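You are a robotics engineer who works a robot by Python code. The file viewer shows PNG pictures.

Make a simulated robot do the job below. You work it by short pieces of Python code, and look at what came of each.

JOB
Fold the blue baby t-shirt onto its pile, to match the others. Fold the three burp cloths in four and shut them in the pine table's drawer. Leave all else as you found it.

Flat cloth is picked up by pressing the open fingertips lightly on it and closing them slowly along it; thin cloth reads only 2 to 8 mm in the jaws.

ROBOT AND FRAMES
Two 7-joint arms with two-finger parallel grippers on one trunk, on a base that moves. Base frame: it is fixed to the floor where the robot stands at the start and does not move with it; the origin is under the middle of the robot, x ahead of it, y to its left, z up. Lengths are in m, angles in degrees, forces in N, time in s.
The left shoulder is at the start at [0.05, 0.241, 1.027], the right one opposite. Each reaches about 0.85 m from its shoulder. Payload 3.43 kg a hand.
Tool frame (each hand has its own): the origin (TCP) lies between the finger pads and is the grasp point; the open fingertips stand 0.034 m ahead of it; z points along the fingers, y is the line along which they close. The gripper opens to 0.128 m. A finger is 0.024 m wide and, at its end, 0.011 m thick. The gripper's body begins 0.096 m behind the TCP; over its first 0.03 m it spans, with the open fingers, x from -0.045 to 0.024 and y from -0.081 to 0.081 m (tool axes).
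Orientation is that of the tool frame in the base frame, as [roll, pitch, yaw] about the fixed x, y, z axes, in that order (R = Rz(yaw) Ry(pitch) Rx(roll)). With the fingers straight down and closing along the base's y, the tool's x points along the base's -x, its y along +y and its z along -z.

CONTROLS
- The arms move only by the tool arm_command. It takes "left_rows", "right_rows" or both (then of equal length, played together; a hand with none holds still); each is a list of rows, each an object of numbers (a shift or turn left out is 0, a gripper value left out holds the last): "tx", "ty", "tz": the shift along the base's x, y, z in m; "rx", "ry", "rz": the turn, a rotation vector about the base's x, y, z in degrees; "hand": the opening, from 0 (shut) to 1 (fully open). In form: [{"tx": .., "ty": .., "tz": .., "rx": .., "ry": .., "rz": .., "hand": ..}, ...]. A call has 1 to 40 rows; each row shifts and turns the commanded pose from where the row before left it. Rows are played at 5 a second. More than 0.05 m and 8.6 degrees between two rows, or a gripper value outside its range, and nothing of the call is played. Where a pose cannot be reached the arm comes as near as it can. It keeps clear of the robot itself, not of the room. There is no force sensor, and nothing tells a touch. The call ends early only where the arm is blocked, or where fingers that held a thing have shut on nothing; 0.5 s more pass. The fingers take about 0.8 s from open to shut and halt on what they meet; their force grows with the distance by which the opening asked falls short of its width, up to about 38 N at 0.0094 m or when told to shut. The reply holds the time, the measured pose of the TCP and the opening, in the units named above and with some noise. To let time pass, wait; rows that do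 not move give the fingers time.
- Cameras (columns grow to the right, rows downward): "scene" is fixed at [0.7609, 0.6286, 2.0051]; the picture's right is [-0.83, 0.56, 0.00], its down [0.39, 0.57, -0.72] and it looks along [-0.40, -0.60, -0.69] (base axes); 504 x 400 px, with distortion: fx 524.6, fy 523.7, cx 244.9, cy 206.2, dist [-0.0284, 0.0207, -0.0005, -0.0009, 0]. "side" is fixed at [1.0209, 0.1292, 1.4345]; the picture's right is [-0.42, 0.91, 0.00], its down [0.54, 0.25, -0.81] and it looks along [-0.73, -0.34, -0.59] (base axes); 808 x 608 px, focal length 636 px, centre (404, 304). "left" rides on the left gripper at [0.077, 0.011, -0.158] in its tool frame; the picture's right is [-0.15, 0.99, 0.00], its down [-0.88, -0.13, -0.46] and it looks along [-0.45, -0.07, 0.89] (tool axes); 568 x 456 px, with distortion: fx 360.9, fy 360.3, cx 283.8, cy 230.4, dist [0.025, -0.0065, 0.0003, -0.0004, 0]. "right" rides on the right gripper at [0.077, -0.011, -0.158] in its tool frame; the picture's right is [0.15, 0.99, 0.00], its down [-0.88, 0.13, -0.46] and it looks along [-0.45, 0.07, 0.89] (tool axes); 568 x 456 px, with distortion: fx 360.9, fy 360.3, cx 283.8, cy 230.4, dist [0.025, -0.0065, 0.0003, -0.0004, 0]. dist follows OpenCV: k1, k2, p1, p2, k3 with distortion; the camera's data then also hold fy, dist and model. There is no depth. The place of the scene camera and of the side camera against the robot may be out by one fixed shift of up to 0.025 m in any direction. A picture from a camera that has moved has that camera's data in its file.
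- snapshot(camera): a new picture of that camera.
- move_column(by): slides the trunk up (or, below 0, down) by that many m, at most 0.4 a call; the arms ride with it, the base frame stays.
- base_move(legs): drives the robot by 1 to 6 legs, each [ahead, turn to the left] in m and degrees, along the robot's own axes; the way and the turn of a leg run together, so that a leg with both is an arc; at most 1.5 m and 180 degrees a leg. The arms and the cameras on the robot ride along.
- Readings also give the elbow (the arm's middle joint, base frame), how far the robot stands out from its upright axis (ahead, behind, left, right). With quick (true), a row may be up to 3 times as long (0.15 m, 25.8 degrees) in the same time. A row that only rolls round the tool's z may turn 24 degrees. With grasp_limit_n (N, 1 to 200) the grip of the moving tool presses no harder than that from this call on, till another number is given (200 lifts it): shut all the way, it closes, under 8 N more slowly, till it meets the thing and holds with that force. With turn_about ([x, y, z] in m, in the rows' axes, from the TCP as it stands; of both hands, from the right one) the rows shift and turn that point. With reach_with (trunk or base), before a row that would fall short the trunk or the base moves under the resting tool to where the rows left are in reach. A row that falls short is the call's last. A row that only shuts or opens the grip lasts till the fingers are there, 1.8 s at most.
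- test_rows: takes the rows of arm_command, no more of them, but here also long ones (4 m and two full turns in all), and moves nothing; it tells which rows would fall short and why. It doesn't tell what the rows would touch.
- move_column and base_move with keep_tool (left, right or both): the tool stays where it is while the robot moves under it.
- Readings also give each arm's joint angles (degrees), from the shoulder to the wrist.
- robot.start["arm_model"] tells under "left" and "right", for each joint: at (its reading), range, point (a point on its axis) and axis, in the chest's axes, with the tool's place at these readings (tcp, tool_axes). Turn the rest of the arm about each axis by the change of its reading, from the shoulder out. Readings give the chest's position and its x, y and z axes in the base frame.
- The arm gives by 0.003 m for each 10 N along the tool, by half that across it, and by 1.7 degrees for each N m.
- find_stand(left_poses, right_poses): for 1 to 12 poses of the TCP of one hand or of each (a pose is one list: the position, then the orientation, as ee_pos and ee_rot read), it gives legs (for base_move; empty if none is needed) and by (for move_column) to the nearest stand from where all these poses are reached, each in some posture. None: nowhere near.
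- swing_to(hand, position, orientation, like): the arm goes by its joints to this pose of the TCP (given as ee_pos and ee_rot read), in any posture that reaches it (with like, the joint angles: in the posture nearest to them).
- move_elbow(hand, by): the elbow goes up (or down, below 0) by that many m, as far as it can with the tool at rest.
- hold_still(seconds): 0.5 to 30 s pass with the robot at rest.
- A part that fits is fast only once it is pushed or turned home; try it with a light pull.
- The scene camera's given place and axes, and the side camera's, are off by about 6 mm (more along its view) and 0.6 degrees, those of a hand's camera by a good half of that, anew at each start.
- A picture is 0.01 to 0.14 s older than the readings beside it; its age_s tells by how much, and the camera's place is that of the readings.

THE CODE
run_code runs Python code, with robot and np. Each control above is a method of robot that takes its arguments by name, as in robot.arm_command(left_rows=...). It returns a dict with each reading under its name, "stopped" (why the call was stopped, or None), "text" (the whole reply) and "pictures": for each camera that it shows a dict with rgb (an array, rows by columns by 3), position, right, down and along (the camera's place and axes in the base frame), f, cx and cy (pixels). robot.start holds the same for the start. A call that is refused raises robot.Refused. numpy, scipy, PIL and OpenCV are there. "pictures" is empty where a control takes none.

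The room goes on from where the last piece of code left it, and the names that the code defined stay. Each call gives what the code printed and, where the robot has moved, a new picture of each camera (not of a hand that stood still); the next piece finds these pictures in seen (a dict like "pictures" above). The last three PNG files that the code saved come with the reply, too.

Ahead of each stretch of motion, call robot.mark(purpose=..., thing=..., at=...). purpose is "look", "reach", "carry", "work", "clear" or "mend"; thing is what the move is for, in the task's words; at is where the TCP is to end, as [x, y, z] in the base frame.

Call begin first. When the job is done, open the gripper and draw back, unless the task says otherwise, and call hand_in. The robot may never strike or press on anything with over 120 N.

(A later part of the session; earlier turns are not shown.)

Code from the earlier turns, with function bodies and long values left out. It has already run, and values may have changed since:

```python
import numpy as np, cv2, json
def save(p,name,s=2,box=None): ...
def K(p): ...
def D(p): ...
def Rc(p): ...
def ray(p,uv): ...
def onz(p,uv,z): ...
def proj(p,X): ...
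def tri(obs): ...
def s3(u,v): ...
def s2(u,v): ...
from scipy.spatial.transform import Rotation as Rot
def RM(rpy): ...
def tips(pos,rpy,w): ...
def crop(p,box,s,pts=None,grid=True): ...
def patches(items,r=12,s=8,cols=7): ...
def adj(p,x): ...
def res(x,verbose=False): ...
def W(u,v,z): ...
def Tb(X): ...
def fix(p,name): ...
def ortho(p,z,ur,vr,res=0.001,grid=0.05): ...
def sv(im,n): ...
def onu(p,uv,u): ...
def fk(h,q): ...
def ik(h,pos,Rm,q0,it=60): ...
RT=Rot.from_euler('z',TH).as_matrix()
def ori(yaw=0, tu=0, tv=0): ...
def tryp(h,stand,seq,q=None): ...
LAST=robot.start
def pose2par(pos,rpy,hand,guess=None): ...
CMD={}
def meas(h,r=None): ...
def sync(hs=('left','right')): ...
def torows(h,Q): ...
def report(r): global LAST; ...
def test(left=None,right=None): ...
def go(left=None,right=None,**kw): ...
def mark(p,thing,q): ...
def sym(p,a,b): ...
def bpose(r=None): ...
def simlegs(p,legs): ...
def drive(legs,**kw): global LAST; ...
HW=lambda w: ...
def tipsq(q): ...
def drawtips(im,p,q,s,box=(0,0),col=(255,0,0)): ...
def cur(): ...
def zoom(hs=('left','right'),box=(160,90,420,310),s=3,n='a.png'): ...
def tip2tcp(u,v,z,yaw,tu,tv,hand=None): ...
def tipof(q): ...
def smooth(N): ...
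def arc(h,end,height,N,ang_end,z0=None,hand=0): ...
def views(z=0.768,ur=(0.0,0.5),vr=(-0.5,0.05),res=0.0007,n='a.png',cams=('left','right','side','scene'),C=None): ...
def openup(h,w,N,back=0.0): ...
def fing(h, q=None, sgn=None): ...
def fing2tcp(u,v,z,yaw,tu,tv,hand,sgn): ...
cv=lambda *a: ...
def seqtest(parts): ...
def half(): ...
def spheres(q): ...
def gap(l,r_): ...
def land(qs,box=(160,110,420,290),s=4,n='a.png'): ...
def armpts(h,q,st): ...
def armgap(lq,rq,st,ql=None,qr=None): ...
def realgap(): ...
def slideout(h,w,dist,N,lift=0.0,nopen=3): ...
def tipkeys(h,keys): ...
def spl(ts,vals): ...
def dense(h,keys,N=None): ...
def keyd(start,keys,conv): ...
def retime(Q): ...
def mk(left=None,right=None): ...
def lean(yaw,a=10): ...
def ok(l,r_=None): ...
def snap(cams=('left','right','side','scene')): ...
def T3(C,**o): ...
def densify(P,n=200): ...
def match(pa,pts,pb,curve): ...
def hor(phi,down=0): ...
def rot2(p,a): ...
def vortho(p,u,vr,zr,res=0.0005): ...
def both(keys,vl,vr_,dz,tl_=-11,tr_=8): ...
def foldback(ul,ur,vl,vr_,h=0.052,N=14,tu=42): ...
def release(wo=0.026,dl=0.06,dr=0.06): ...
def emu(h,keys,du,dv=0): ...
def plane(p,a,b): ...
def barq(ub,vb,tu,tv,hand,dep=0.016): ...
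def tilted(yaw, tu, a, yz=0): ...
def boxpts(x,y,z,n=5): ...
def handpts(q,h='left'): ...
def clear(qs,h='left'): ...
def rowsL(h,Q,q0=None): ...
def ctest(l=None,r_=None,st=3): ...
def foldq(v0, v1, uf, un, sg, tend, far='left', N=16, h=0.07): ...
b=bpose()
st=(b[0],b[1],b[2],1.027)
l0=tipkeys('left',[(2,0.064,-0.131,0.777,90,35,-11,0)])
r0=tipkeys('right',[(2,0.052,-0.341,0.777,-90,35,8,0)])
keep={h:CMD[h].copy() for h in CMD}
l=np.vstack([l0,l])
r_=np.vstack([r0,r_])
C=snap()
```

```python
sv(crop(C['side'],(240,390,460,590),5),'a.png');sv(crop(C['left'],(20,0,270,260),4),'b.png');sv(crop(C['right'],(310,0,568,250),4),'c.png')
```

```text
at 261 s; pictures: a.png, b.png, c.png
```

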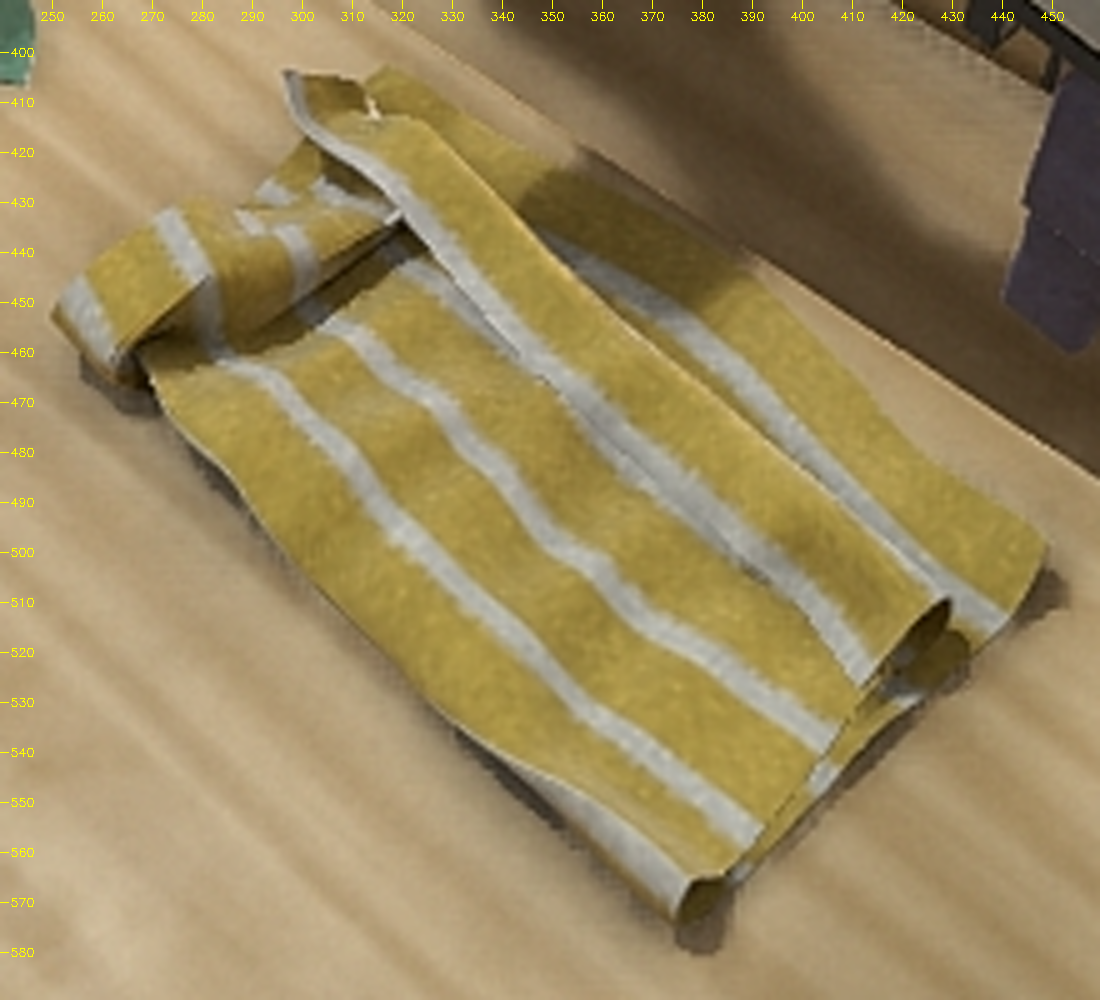

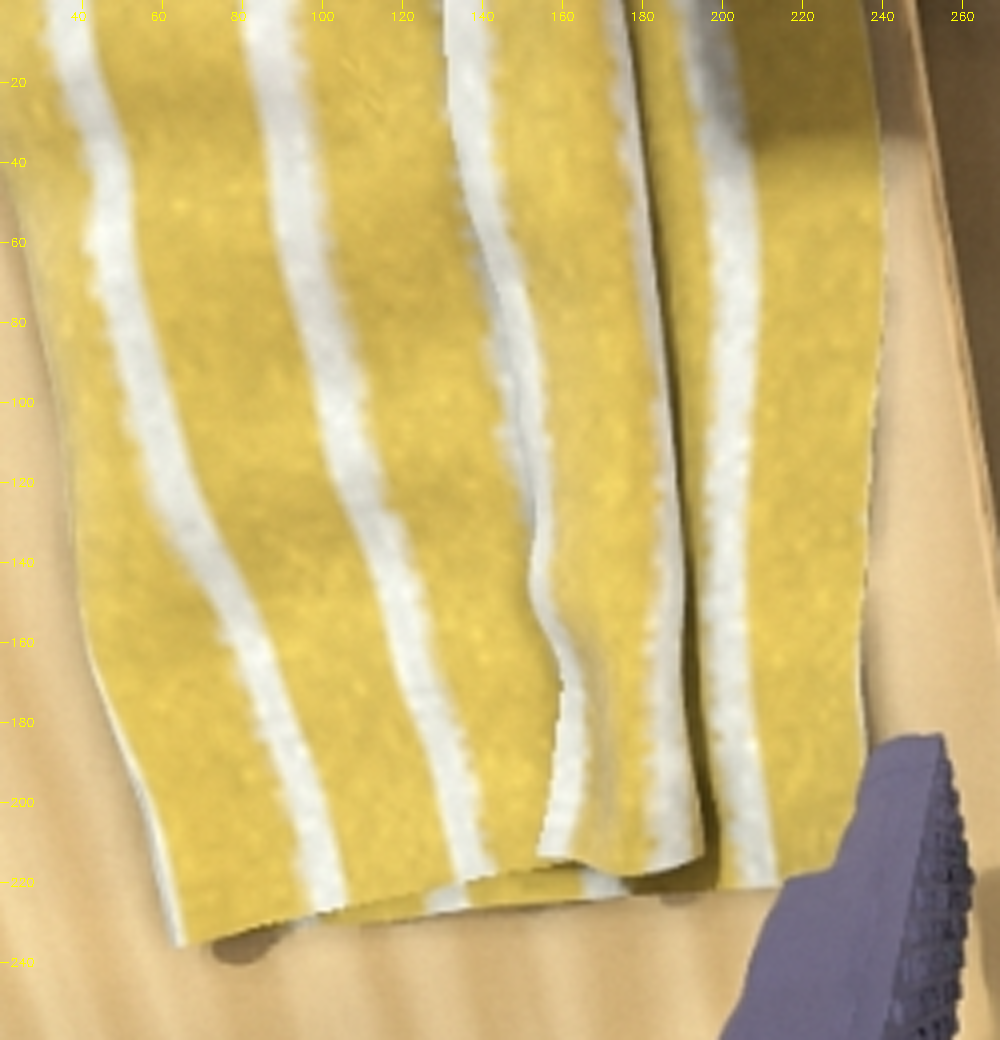

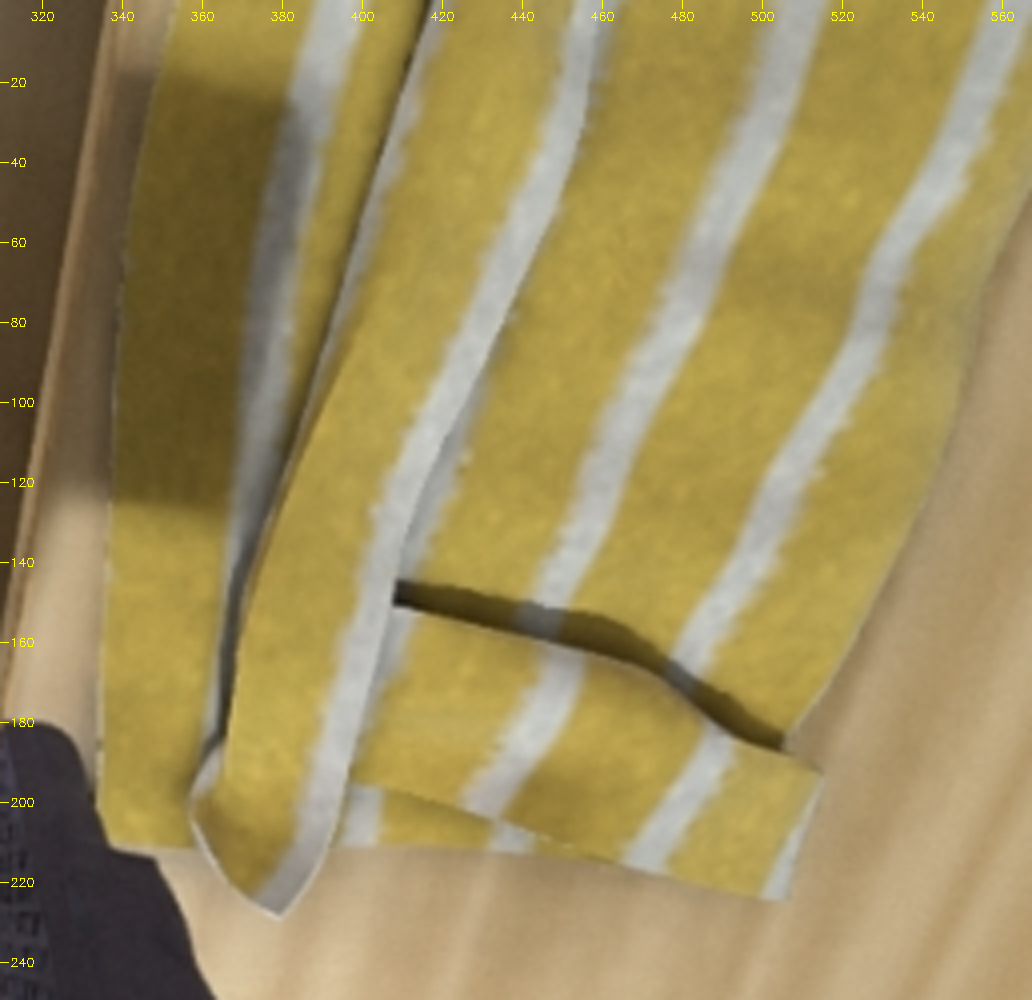

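```python
print('L corner',T3(C,side=(412,526.5),left=(154,213.5)))
print('L hem fold',T3(C,side=(429,509.5),left=(195,214)))
print('L main fold',T3(C,side=(377,566),left=(65,235.5)))
print('L bottom corner',T3(C,side=(449,499),scene=(178,370)))
print('R corner',T3(C,side=(297,403.5),right=(379,228.5)))
print('R hem fold',T3(C,side=(314,411),right=(358,199)))
print('R edge at kink',T3(C,side=(321,432),right=(408,150)))
print('R main fold',T3(C,side=(250,452),right=(506,224)))
print('kink top',T3(C,side=(280,445),right=(488,181)))
print('R bottom corner',T3(C,side=(317,403),right=(337,211)))
```

```text
L corner (array([ 0.0917, -0.121 ,  0.766 ]), [0.0004, 0.0004])
L hem fold (array([ 0.061 , -0.1181,  0.7693]), [0.0015, 0.0015])
L main fold (array([ 0.1591, -0.1151,  0.772 ]), [0.001, 0.001])
L bottom corner (array([ 0.0282, -0.1147,  0.7615]), [0.0013, 0.0013])
R corner (array([ 0.0528, -0.3653,  0.7835]), [0.0, 0.0])
R hem fold (array([ 0.0374, -0.3494,  0.7674]), [0.0004, 0.0004])
R edge at kink (array([ 0.0624, -0.3086,  0.7733]), [0.0008, 0.0008])
R main fold (array([ 0.1484, -0.3516,  0.7752]), [0.0004, 0.0004])
kink top (array([ 0.1194, -0.3223,  0.7847]), [0.0015, 0.0015])
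R bottom corner (array([ 0.0233, -0.3598,  0.7665]), [0.0016, 0.0016])
at 261 s; pictures: none, as the robot has not moved
```

```python
def unroll(h,ue,v,yaw,tv,w1,zf=0.7648,N=9,pre=None):
    def pose(w,z,dz): 
        tu=-np.degrees(np.arcsin(dz/(w+0.011)));return fing2tcp(ue+0.004,v,z+dz*0.0055/(w+0.011),yaw,tu,tv,HW(w),1)
    a=pose(0.012,zf,0.003);up=a.copy();up[2]+=0.03
    q=keyd(CMD[h],[(5,*up),(9,*a)],lambda *x:np.array(x))
    sp=[pose(0.012+(w1-0.012)*k/N,zf,0.003-0.003*k/N) for k in range(1,N+1)]
    e=sp[-1].copy();o=[e.copy()]
    for dz in(0.008,0.025,0.045): x_=e.copy();x_[2]+=dz;o.append(x_)
    return np.vstack([q,sp,o])
l=unroll('left',0.089,-0.143,90,-10,0.068);r_=unroll('right',0.064,-0.323,-90,8,0.06)
g=gap(l,r_);print(g.min())
if g.min()>0.015 and ok(l,r_):
    mark('work','yellow burp cloth',l[-5]);go(l,r_)
C=snap();views(0.765,(-0.03,0.25),(-0.43,-0.05),0.0007,'a.png',C=C)
```

```text
0.03
every row is in reach
t 266.4 stopped None
left uvz [ 0.059  -0.1369  0.8438] ang [90.   0.  -9.9] w 0.068 d [0.  0.2 0.5] q [104.8, 42.5, -100.5, 100.1, -74.0, 79.3, -33.3]
right uvz [ 0.0387 -0.3283  0.8441] ang [-90.1   0.    8.2] w 0.0605 d [ 0.7 -0.5  0.6] q [111.2, 21.7, -107.7, 95.6, -67.8, 71.6, -22.6]
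base [-0.4103 -0.2881] -0.7 chest z 1.0268
at 266 s; pictures: scene, right, left, side, a.png
```

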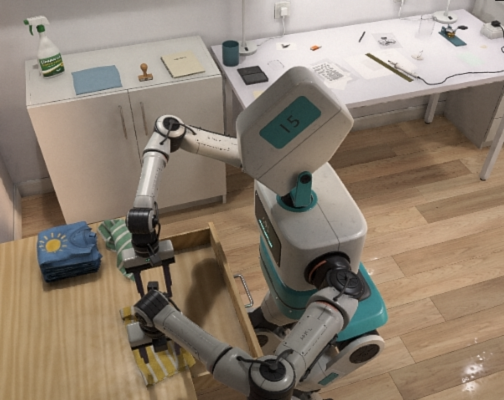

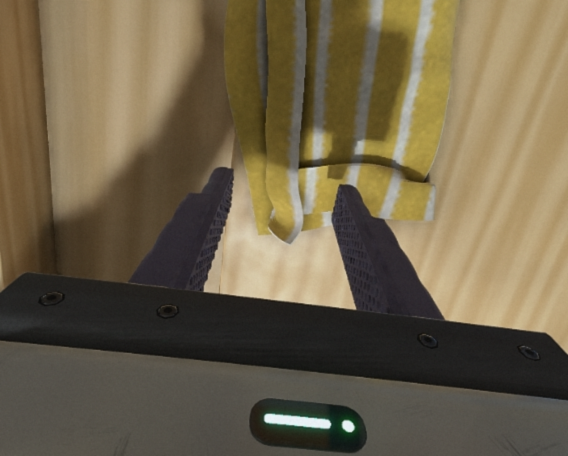

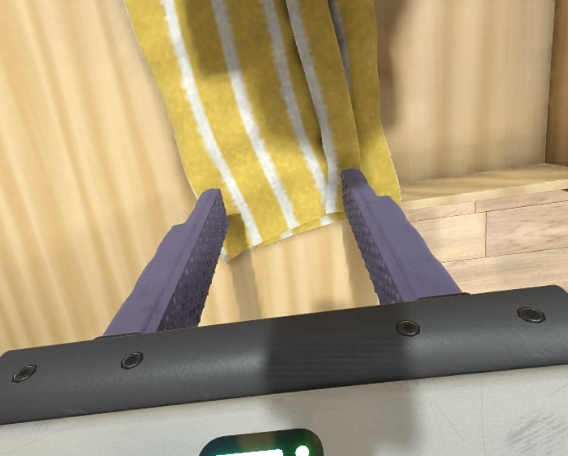

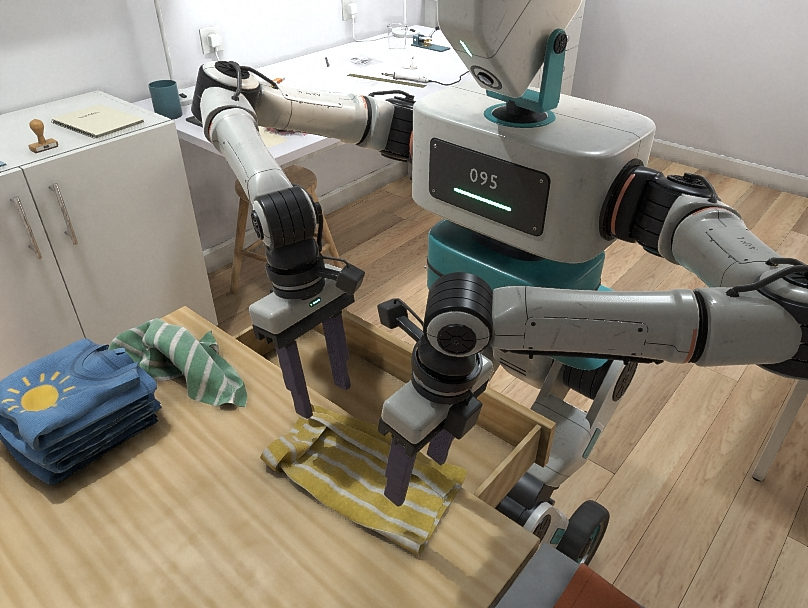

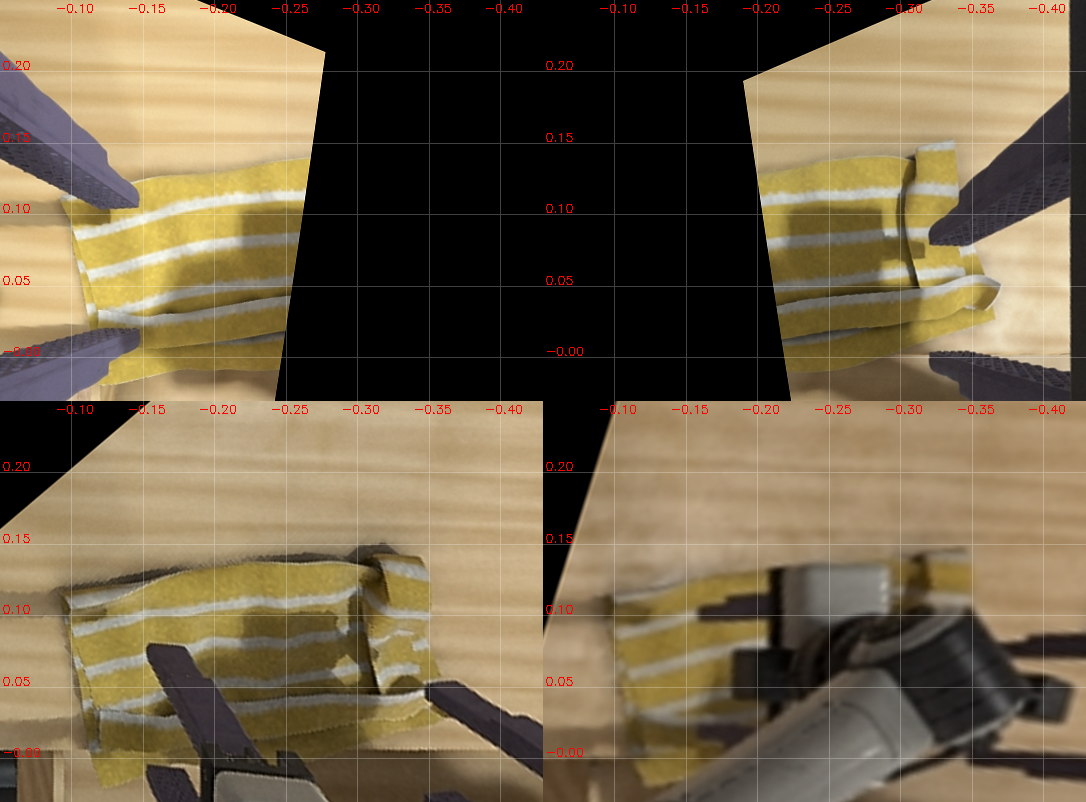

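```python
robot.mark(purpose='reach',thing='yellow burp cloth',at=[float(a) for a in W(0.09,-0.11,0.835)])
drive([[0,10.5]])
w34=HW(0.034)
l=tipkeys('left',[(7,0.07,-0.075,0.825,140,-2,-5,HW(0.05)),(14,0.088,-0.110,0.80,191,-4,-1,w34)])
r_=tipkeys('right',[(7,0.02,-0.29,0.825,-45,5,4,HW(0.04)),(14,0.03,-0.30,0.825,0,12,0,HW(0.02))])
g=gap(l,r_);print(g.min())
if g.min()>0.015 and ok(l,r_): go(l,r_)
C=snap();views(0.765,(-0.03,0.2),(-0.25,-0.03),0.0004,'a.png',('left','side'),C=C)
```

```text
t 267.7 stopped None
left uvz [ 0.0238 -0.0542  0.8434] ang [100.5   1.8  -9.7] w 0.068 d [0. 0. 0.] q [104.7, 42.5, -100.5, 100.1, -74.0, 79.3, -33.3]
right uvz [ 0.0382 -0.2456  0.844 ] ang [-79.6  -1.5   8. ] w 0.0605 d [0. 0. 0.] q [111.2, 21.7, -107.7, 95.7, -67.9, 71.6, -22.5]
base [-0.4142 -0.2893] 9.6 chest z 1.0268
0.036
every row is in reach
t 271.2 stopped None
left uvz [ 0.0905 -0.1093  0.8337] ang [190.9  -4.   -1. ] w 0.0341 d [ 0.2  0.2 -0.2] q [106.6, 17.0, -109.5, 72.8, -67.0, 83.7, 52.4]
right uvz [ 0.0223 -0.2999  0.8583] ang [-0.1 12.1  0.1] w 0.0205 d [-0.6  0.1  0. ] q [114.9, 27.3, -105.6, 113.0, -83.1, 78.7, -87.2]
base [-0.4142 -0.2893] 9.6 chest z 1.0277
at 271 s; pictures: scene, right, left, side, a.png
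```

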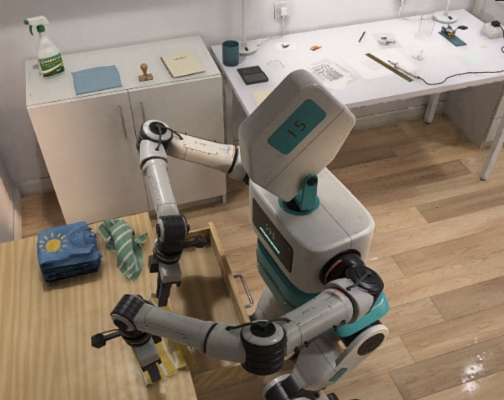

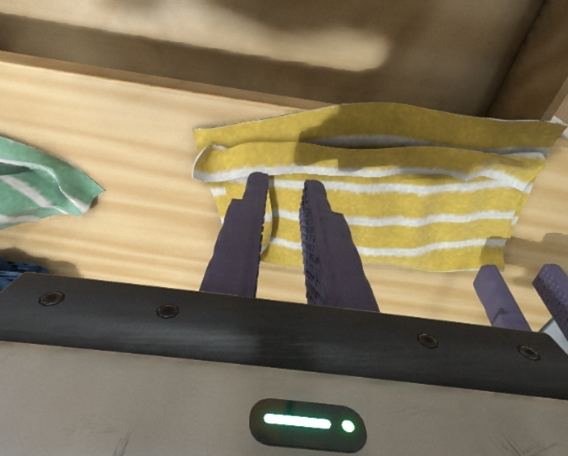

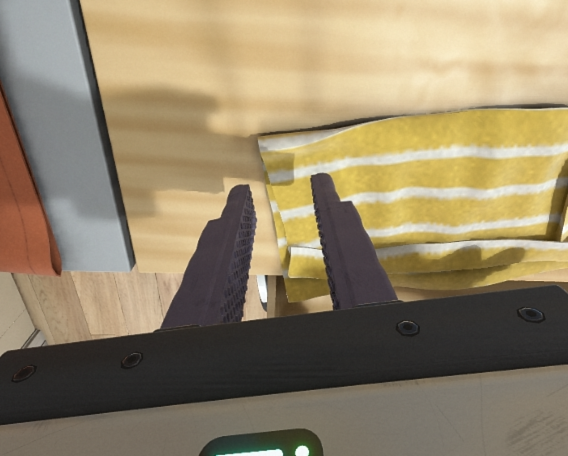

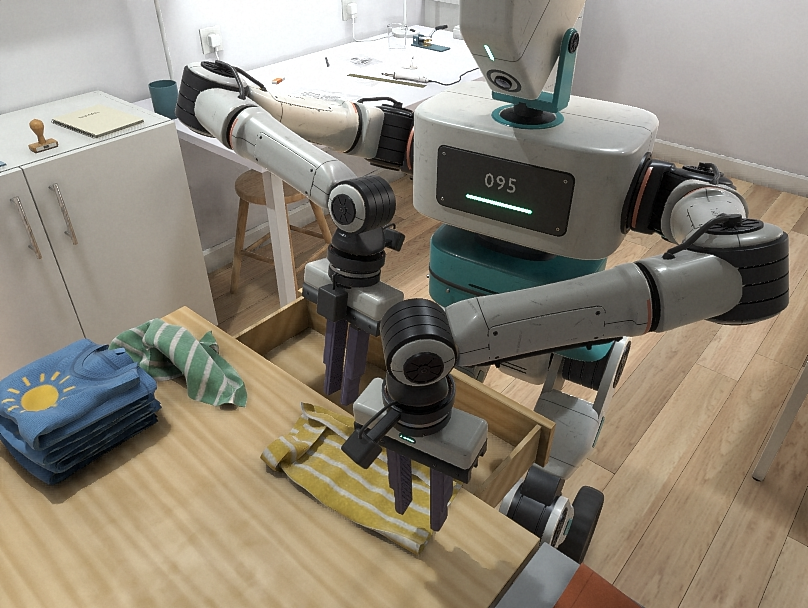

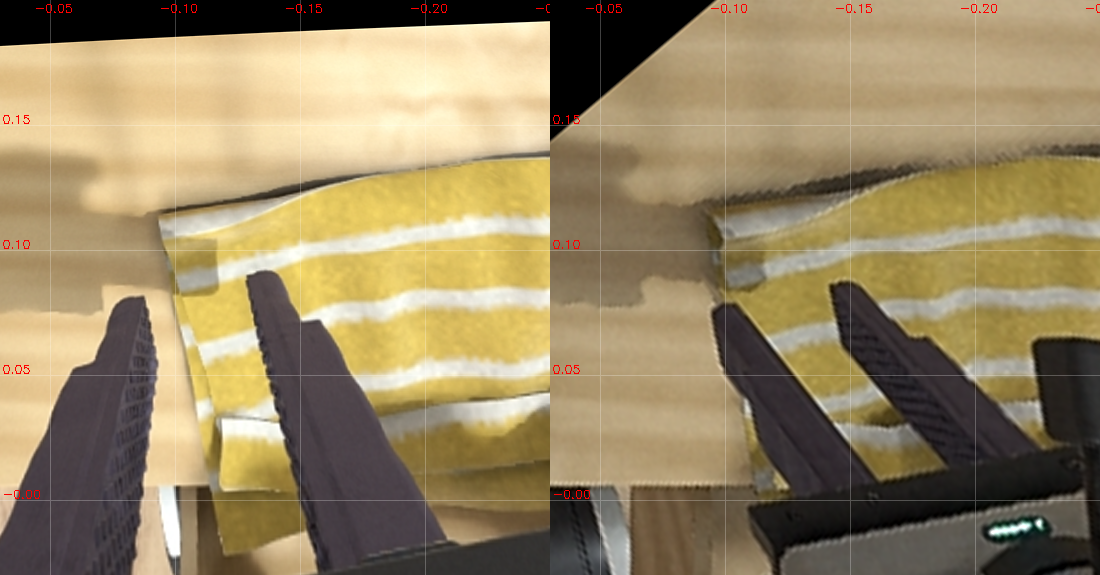

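```python
def sweep(h,e,ang,w=0.034,z=0.759,din=None,N=8,out=0.004):
    # e: point on the cloth's edge; din: unit vector (u,v) into the cloth
    din=np.array(din,float);din/=np.linalg.norm(din);c=np.array(e)+din*(w/2-out);c2=c+din*(w-0.004)/2
    a=tipkeys(h,[(3,*c,z+0.016,*ang,HW(w)),(5,*c,z,*ang,HW(w))])
    s_=[tip2tcp(*(c+(c2-c)*k/N),z,*ang,HW(w)*(1-k/N)) for k in range(1,N+1)]
    return np.vstack([a,a[-1],s_])
al=tilted(180,-4,-1.5,11)
l=sweep('left',(0.091,-0.098),al,din=(0.19,-0.98))
if ok(l):
    mark('reach','yellow burp cloth',l[-1]);go(l)
C=snap();sv(crop(C['left'],(180,80,440,300),4),'a.png')
```

```text
every row is in reach
t 274.2 stopped None
left uvz [ 0.0988 -0.123   0.7954] ang [191.2  -3.4  -2.4] w 0.0079 d [0.3 1.2 2.5] q [102.2, 15.1, -110.1, 70.8, -68.9, 79.3, 52.6]
right uvz [ 0.0223 -0.2999  0.8583] ang [-0.2 12.1  0.1] w 0.0205 d [-0.6  0.1  0. ] q [114.9, 27.2, -105.7, 112.9, -83.1, 78.7, -87.1]
base [-0.4142 -0.2893] 9.6 chest z 1.0277
at 274 s; pictures: scene, left, side, a.png
```

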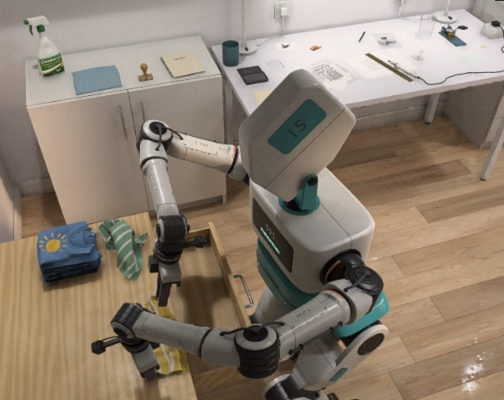

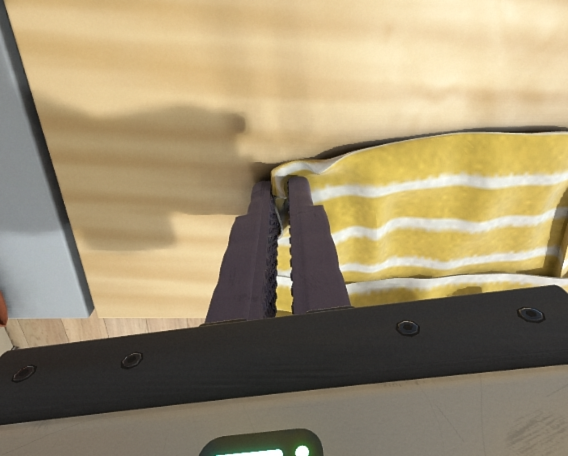

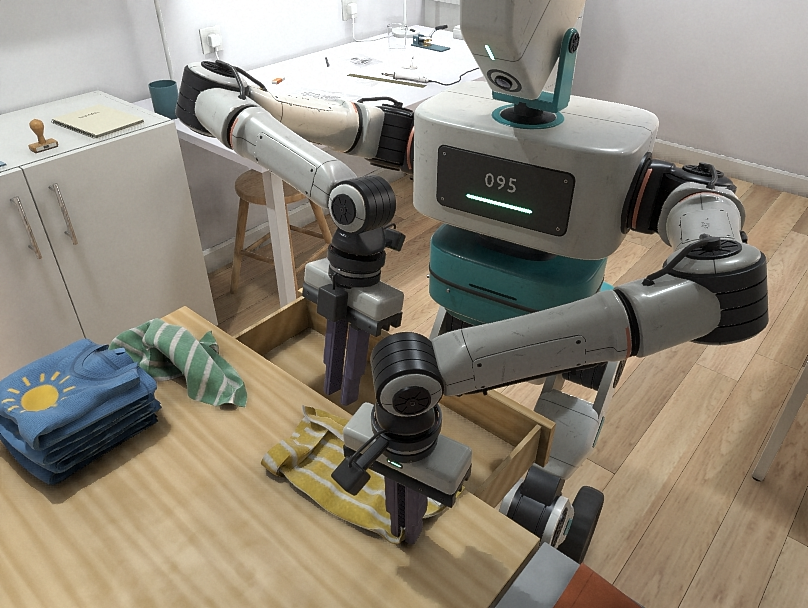

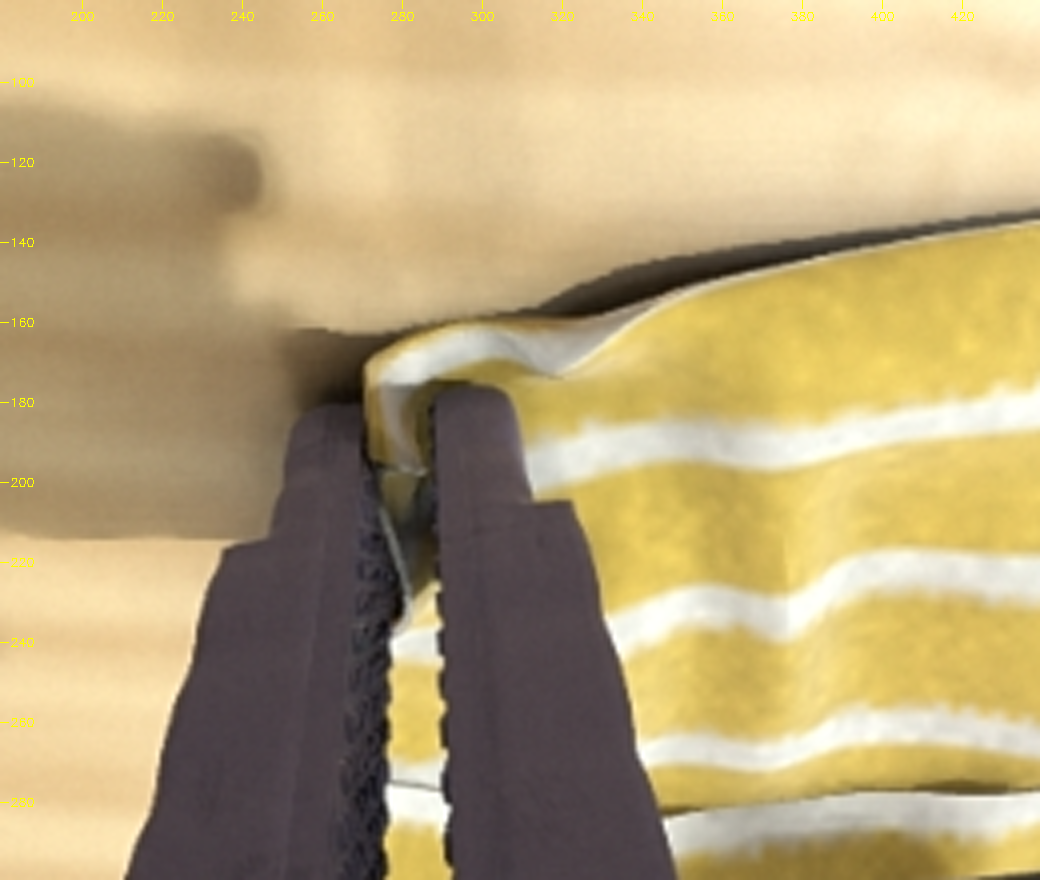

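```python
al2=tilted(180,-6,-1,3)
l=tipkeys('left',[(2,0.099,-0.125,0.7635,*al,0),(9,0.152,-0.130,0.764,*al2,0)])
r_=tipkeys('right',[(5,0.028,-0.235,0.825,0,12,0,HW(0.026)),(12,0.058,-0.128,0.80,0,12,0,w34)])
g=gap(l,r_);print(g.min())
Q,_=mk(l,r_);b=bpose();armgap(Q['left'][[4,8,-1]],Q['right'][[4,8,-1]],(b[0],b[1],b[2],1.027))
if g.min()>0.012 and ok(l,r_):
    mark('mend','yellow burp cloth',l[-1]);go(l,r_);print(realgap())
C=snap();views(0.765,(-0.03,0.2),(-0.27,-0.05),0.0004,'a.png',('right','side'),C=C)
```

```text
0.049
gap 0.061 L [  99.   10. -107.   59.  -70.   84.   44.] 0.000 R [ 112.   15. -103.  102.  -82.   80.  -85.] 0.000
gap 0.003 L [  95.    0. -104.   37.  -72.   91.   29.] 0.000 R [ 108.    2. -102.   86.  -83.   80.  -89.] 0.000
gap -0.025 L [  94.    1. -102.   37.  -74.   91.   29.] 0.000 R [ 105.   -5. -102.   74.  -84.   81.  -92.] 0.000
every row is in reach
t 277.1 stopped None
left uvz [ 0.1551 -0.1291  0.7974] ang [183.   -5.7  -1.5] w 0.0079 d [-0.5  0.1 -0.4] q [96.9, 0.9, -108.4, 40.0, -67.5, 88.2, 30.0]
right uvz [ 0.0501 -0.1283  0.833 ] ang [ 0.  12.1 -0.1] w 0.0343 d [-0.8 -0.3 -0.3] q [106.8, -4.7, -104.3, 75.9, -82.0, 79.1, -91.5]
base [-0.4142 -0.2893] 9.6 chest z 1.0273
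-0.02384028485469978
at 277 s; pictures: scene, right, left, side, a.png
```

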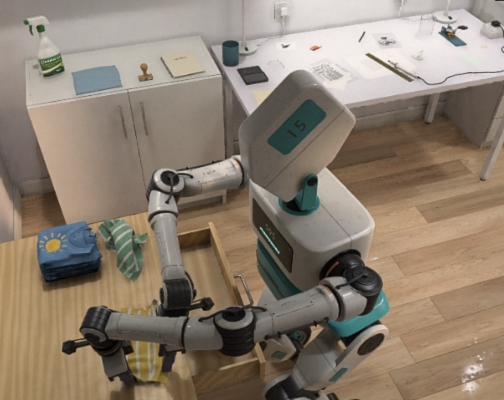

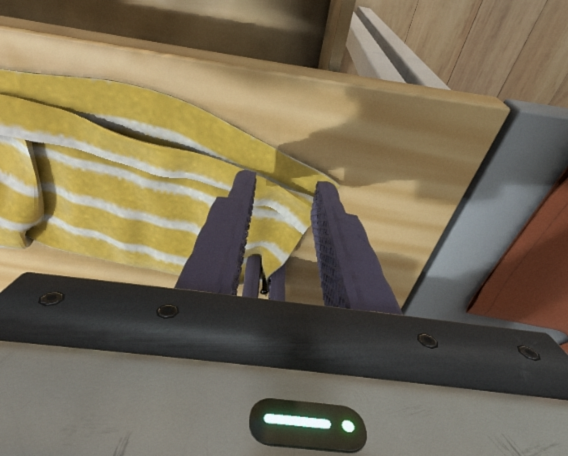

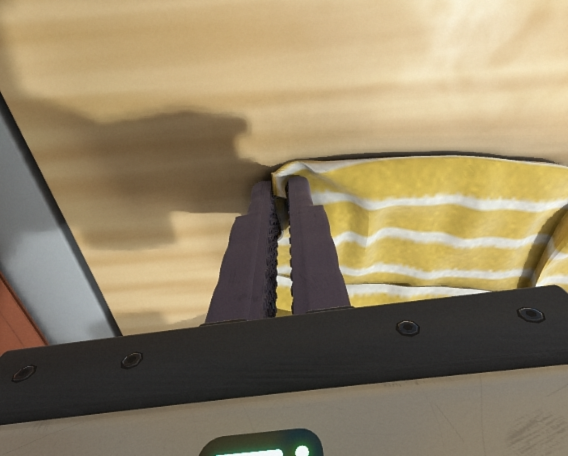

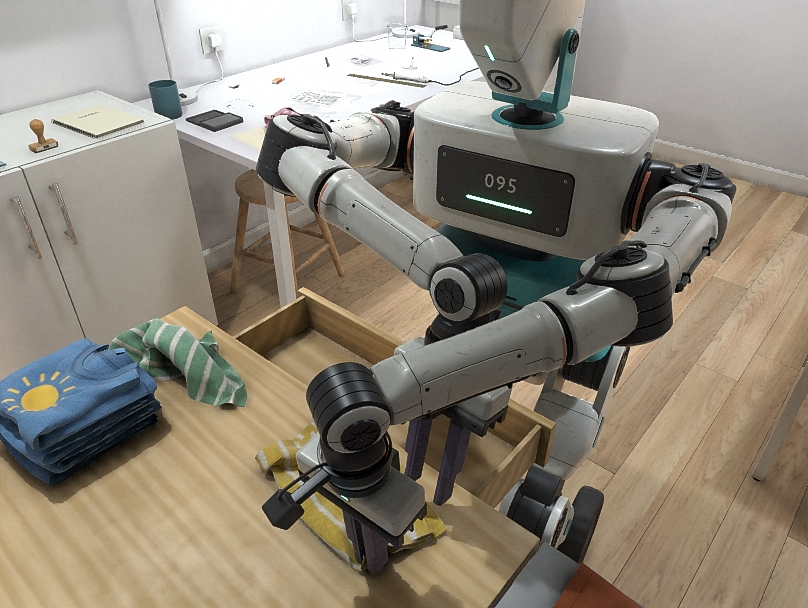

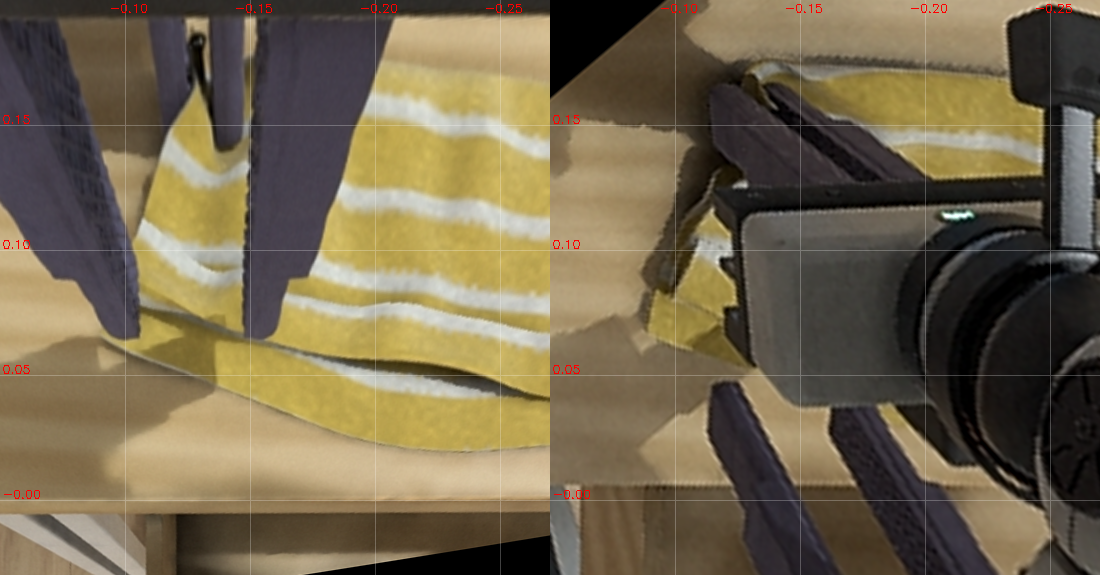

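```python
def tippts(q):
    w=q[6]*0.064;P=np.array([[x,sg*(w+t),0.034] for sg in(1,-1) for x in(-.012,.012) for t in(0,.011)])
    return q[:3]+P@(RT.T@ori(*q[3:6])).T
def lowat(p,ang,hand):
    q=tip2tcp(*p,*ang,hand);P=tippts(q);q[:3]+=np.array(p)-P[P[:,2].argmin()];return q
def armgaps(l,r_,idx=None):
    Q,_=mk(l,r_);N=len(next(iter(Q.values())));b=bpose();idx=idx or list(range(1,N,3))+[N-1]
    L_=Q['left'] if 'left' in Q else np.array([CMD['left']]*N);R_=Q['right'] if 'right' in Q else np.array([CMD['right']]*N)
    st=(b[0],b[1],b[2],1.027);Rb=RT@Rot.from_euler('z',st[2],degrees=True).as_matrix();c=W(st[0],st[1],st[3])
    qq={h:LAST[h+'_joint angles'] for h in CMD};out=[]
    for i in idx:
        S={}
        for h,x_ in(('left',L_[i]),('right',R_[i])):
            qq[h],e,an,_=ik(h,Rb.T@(W(*x_[:3])-c),Rb.T@ori(*x_[3:6]),qq[h],12);P=armpts(h,qq[h],st)
            t=np.linspace(0,1,10)[:,None];s_,rr=spheres(x_)
            S[h]=(np.vstack([P[3]+(P[5]-P[3])*t,s_]),np.r_[np.linspace(.055,.042,10),rr])
        out.append((np.linalg.norm(S['left'][0][:,None]-S['right'][0][None],axis=2)-S['left'][1][:,None]-S['right'][1][None]).min())
    return np.round(out,3)
ident=lambda *a:np.array(a)
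al3=tilted(180,-4,-13,3);ar=tilted(0,22,9,-8)
tl=tipof(CMD['left'])
a=lowat((0.087,-0.135,0.7618),ar,w34);up=a.copy();up[2]+=0.018
e=lowat((0.034,-0.122,0.7612),ar,w34);e2=e.copy();e2[2]+=0.025
r_=np.vstack([keyd(CMD['right'],[(4,*up),(7,*a)],ident),[a+(e-a)*k/8 for k in range(1,9)],[e+(e2-e)*k/2 for k in(1,2)]])
l=tipkeys('left',[(4,tl[0],tl[1],0.7655,*al3,0)])
print(gap(l,r_).min(),armgaps(l,r_));ok(l,r_)
q=a;box=(170,100,400,300);sv(drawtips(crop(C['right'],box,4),C['right'],q,4,box),'a.png')
```

```text
0.024 [0.005 0.023 0.03  0.036 0.039 0.018 0.017]
every row is in reach
at 277 s; pictures: scene, side, a.png
```

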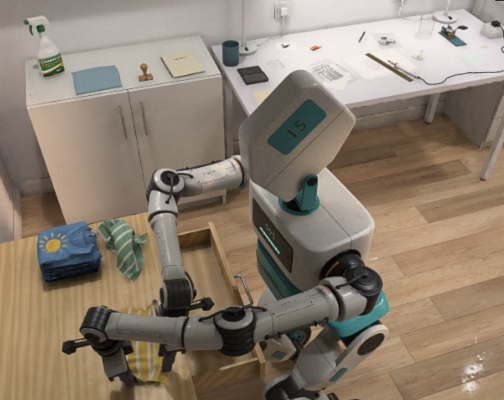

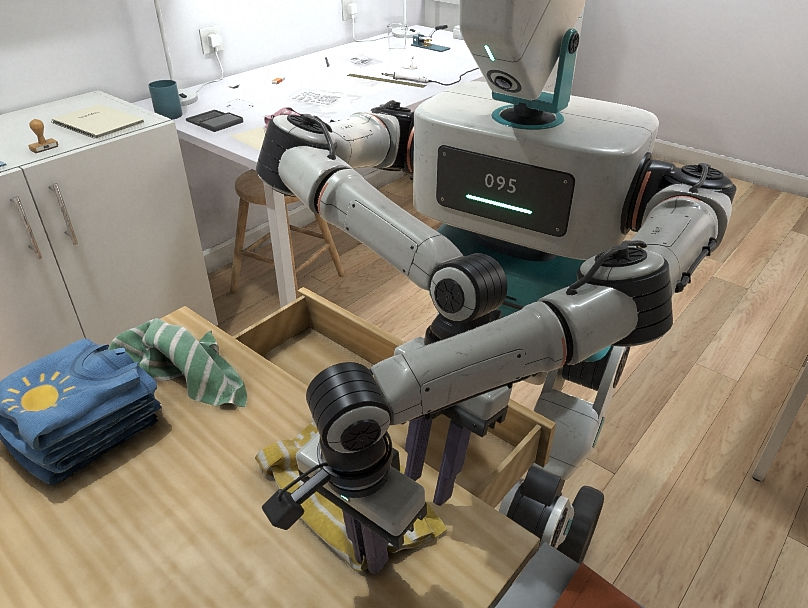

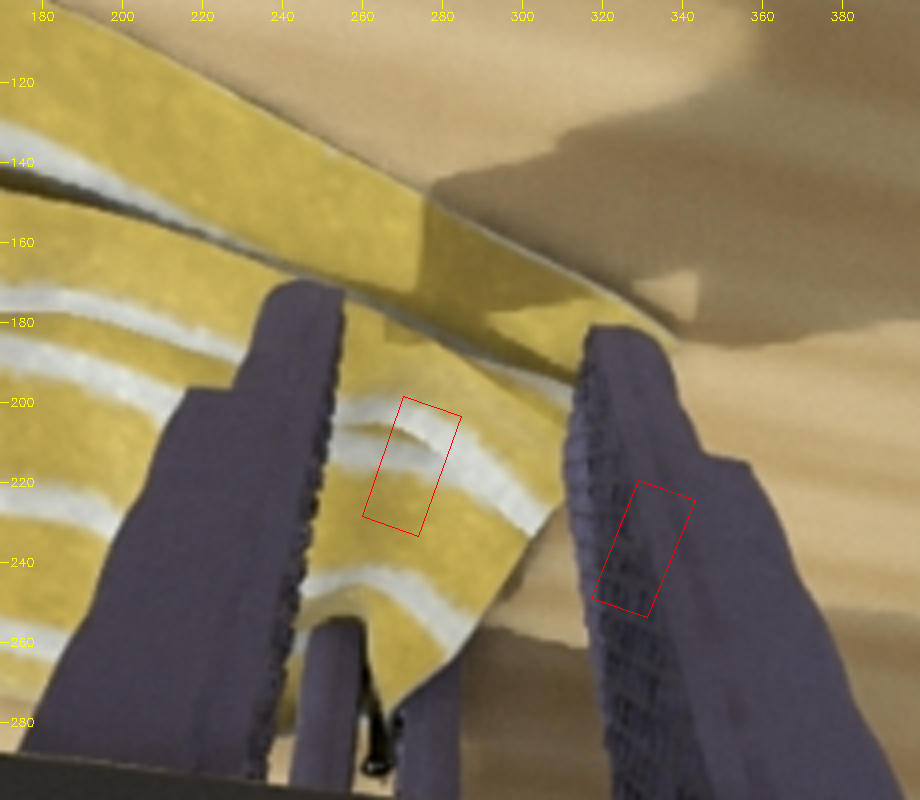

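```python
a=lowat((0.082,-0.133,0.7615),ar,w34);up=a.copy();up[2]+=0.02
e=lowat((0.028,-0.120,0.7608),ar,w34);e2=e.copy();e2[2]+=0.03;e2[0]+=0.01
r_=np.vstack([keyd(CMD['right'],[(4,*up),(7,*a)],ident),[a+(e-a)*k/8 for k in range(1,9)],[e+(e2-e)*k/2 for k in(1,2)]])
mark('mend','yellow burp cloth',e);go(l,r_);print(realgap())
C=snap();sv(crop(C['right'],(60,40,400,310),3),'a.png');views(0.765,(-0.03,0.2),(-0.37,-0.05),0.0005,'b.png',('right','left'),C=C)
```

```text
t 280.9 stopped None
left uvz [ 0.1541 -0.1226  0.799 ] ang [182.8  -3.3 -13.3] w 0.0031 d [ 0.2 -0.4  0.5] q [95.7, 11.2, -103.5, 49.6, -64.2, 81.3, 28.5]
right uvz [ 0.0393 -0.0982  0.8308] ang [-9.6 23.1  5.4] w 0.0343 d [-0.1 -0.2  0. ] q [110.0, -7.4, -107.4, 84.4, -92.3, 71.4, -67.7]
base [-0.4142 -0.2893] 9.6 chest z 1.0277
0.013070906189092926
at 281 s; pictures: scene, right, left, side, a.png, b.png
```

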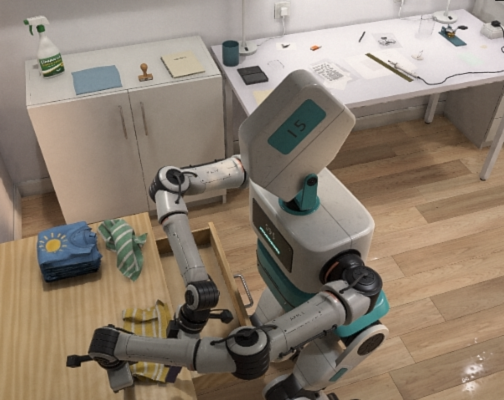

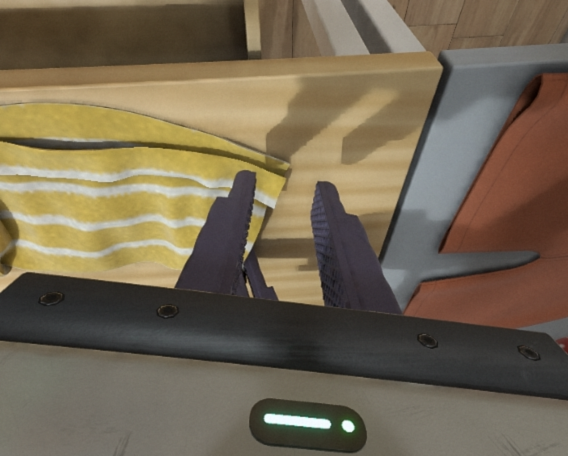

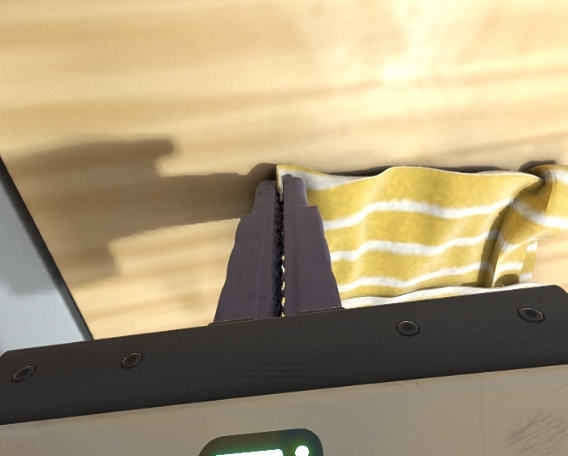

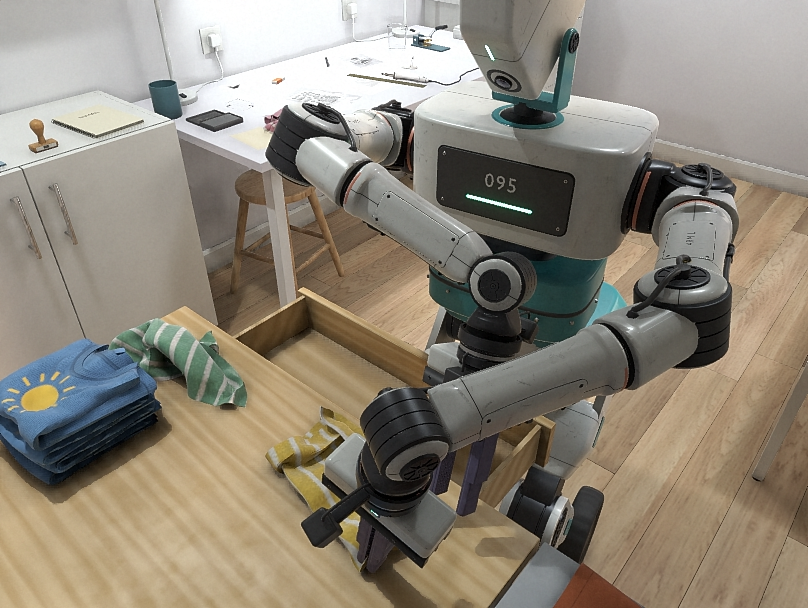

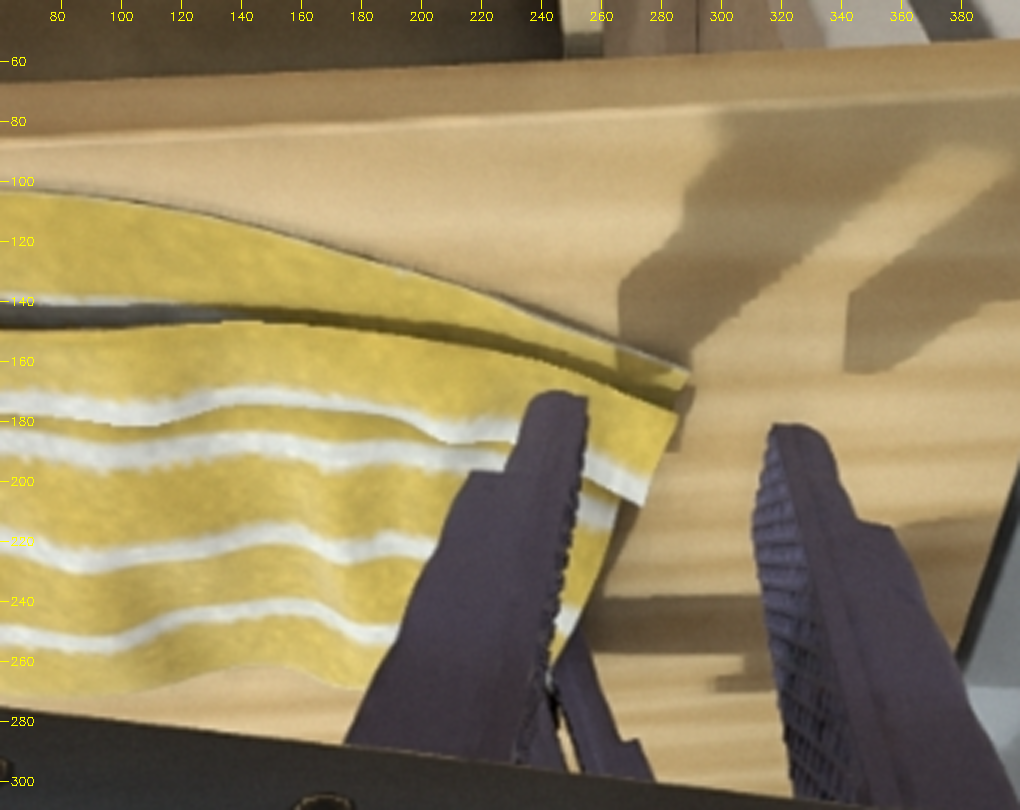

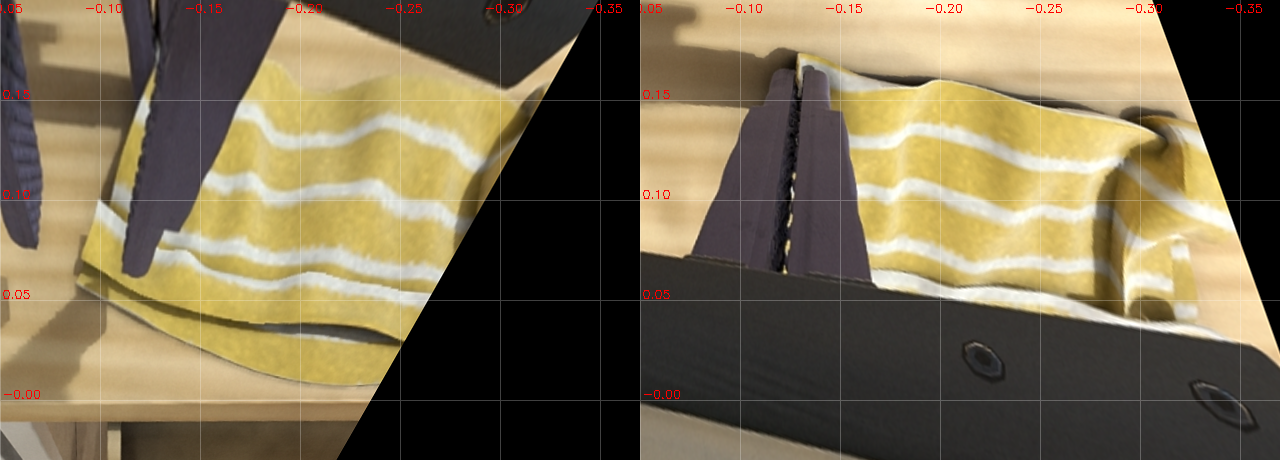

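```python
views(0.765,(-0.03,0.2),(-0.42,-0.05),0.0006,'b.png',('side','scene'),C=C)
print([Tb(onz(C['right'],uv,z))[:2].round(4) for uv,z in[((290,164),0.762),((285,177),0.77),((274,208),0.772),((266,215),0.765),((252,250),0.766)]])
for yz,ln,ta,ly in((-15,16,-20,-8),(-12,14,-22,-8),(-15,12,-22,-10)):
    ar=tilted(0,ln,-1,yz);q=lowat((0.068,-0.0885,0.7585),ar,w34);c=tipof(q)
    r_=sweep('right',(0.082,-0.0935),ar,z=0.7585+0.012*np.sin(np.radians(ln)),din=(np.sin(np.radians(yz)),-np.cos(np.radians(yz))))
    l=tipkeys('left',[(4,tl[0],tl[1],0.768,*tilted(180,-5,ta,ly),0)])
    print(yz,ln,ta,gap(l,r_).min(),armgaps(l,r_));ok(l,r_)
```

```text
[array([ 0.0615, -0.0871]), array([ 0.0656, -0.0913]), array([ 0.0928, -0.0993]), array([ 0.1074, -0.1051]), array([ 0.149 , -0.1185])]
-15 16 -20 0.035 [-0.004 -0.013 -0.01  -0.004  0.002  0.002]
every row is in reach
-12 14 -22 0.031 [ 0.002 -0.005 -0.001  0.005  0.01   0.01 ]
every row is in reach
-15 12 -22 0.027 [-0.001 -0.011 -0.008 -0.002  0.003  0.003]
every row is in reach
at 281 s; pictures: scene, side, b.png
```

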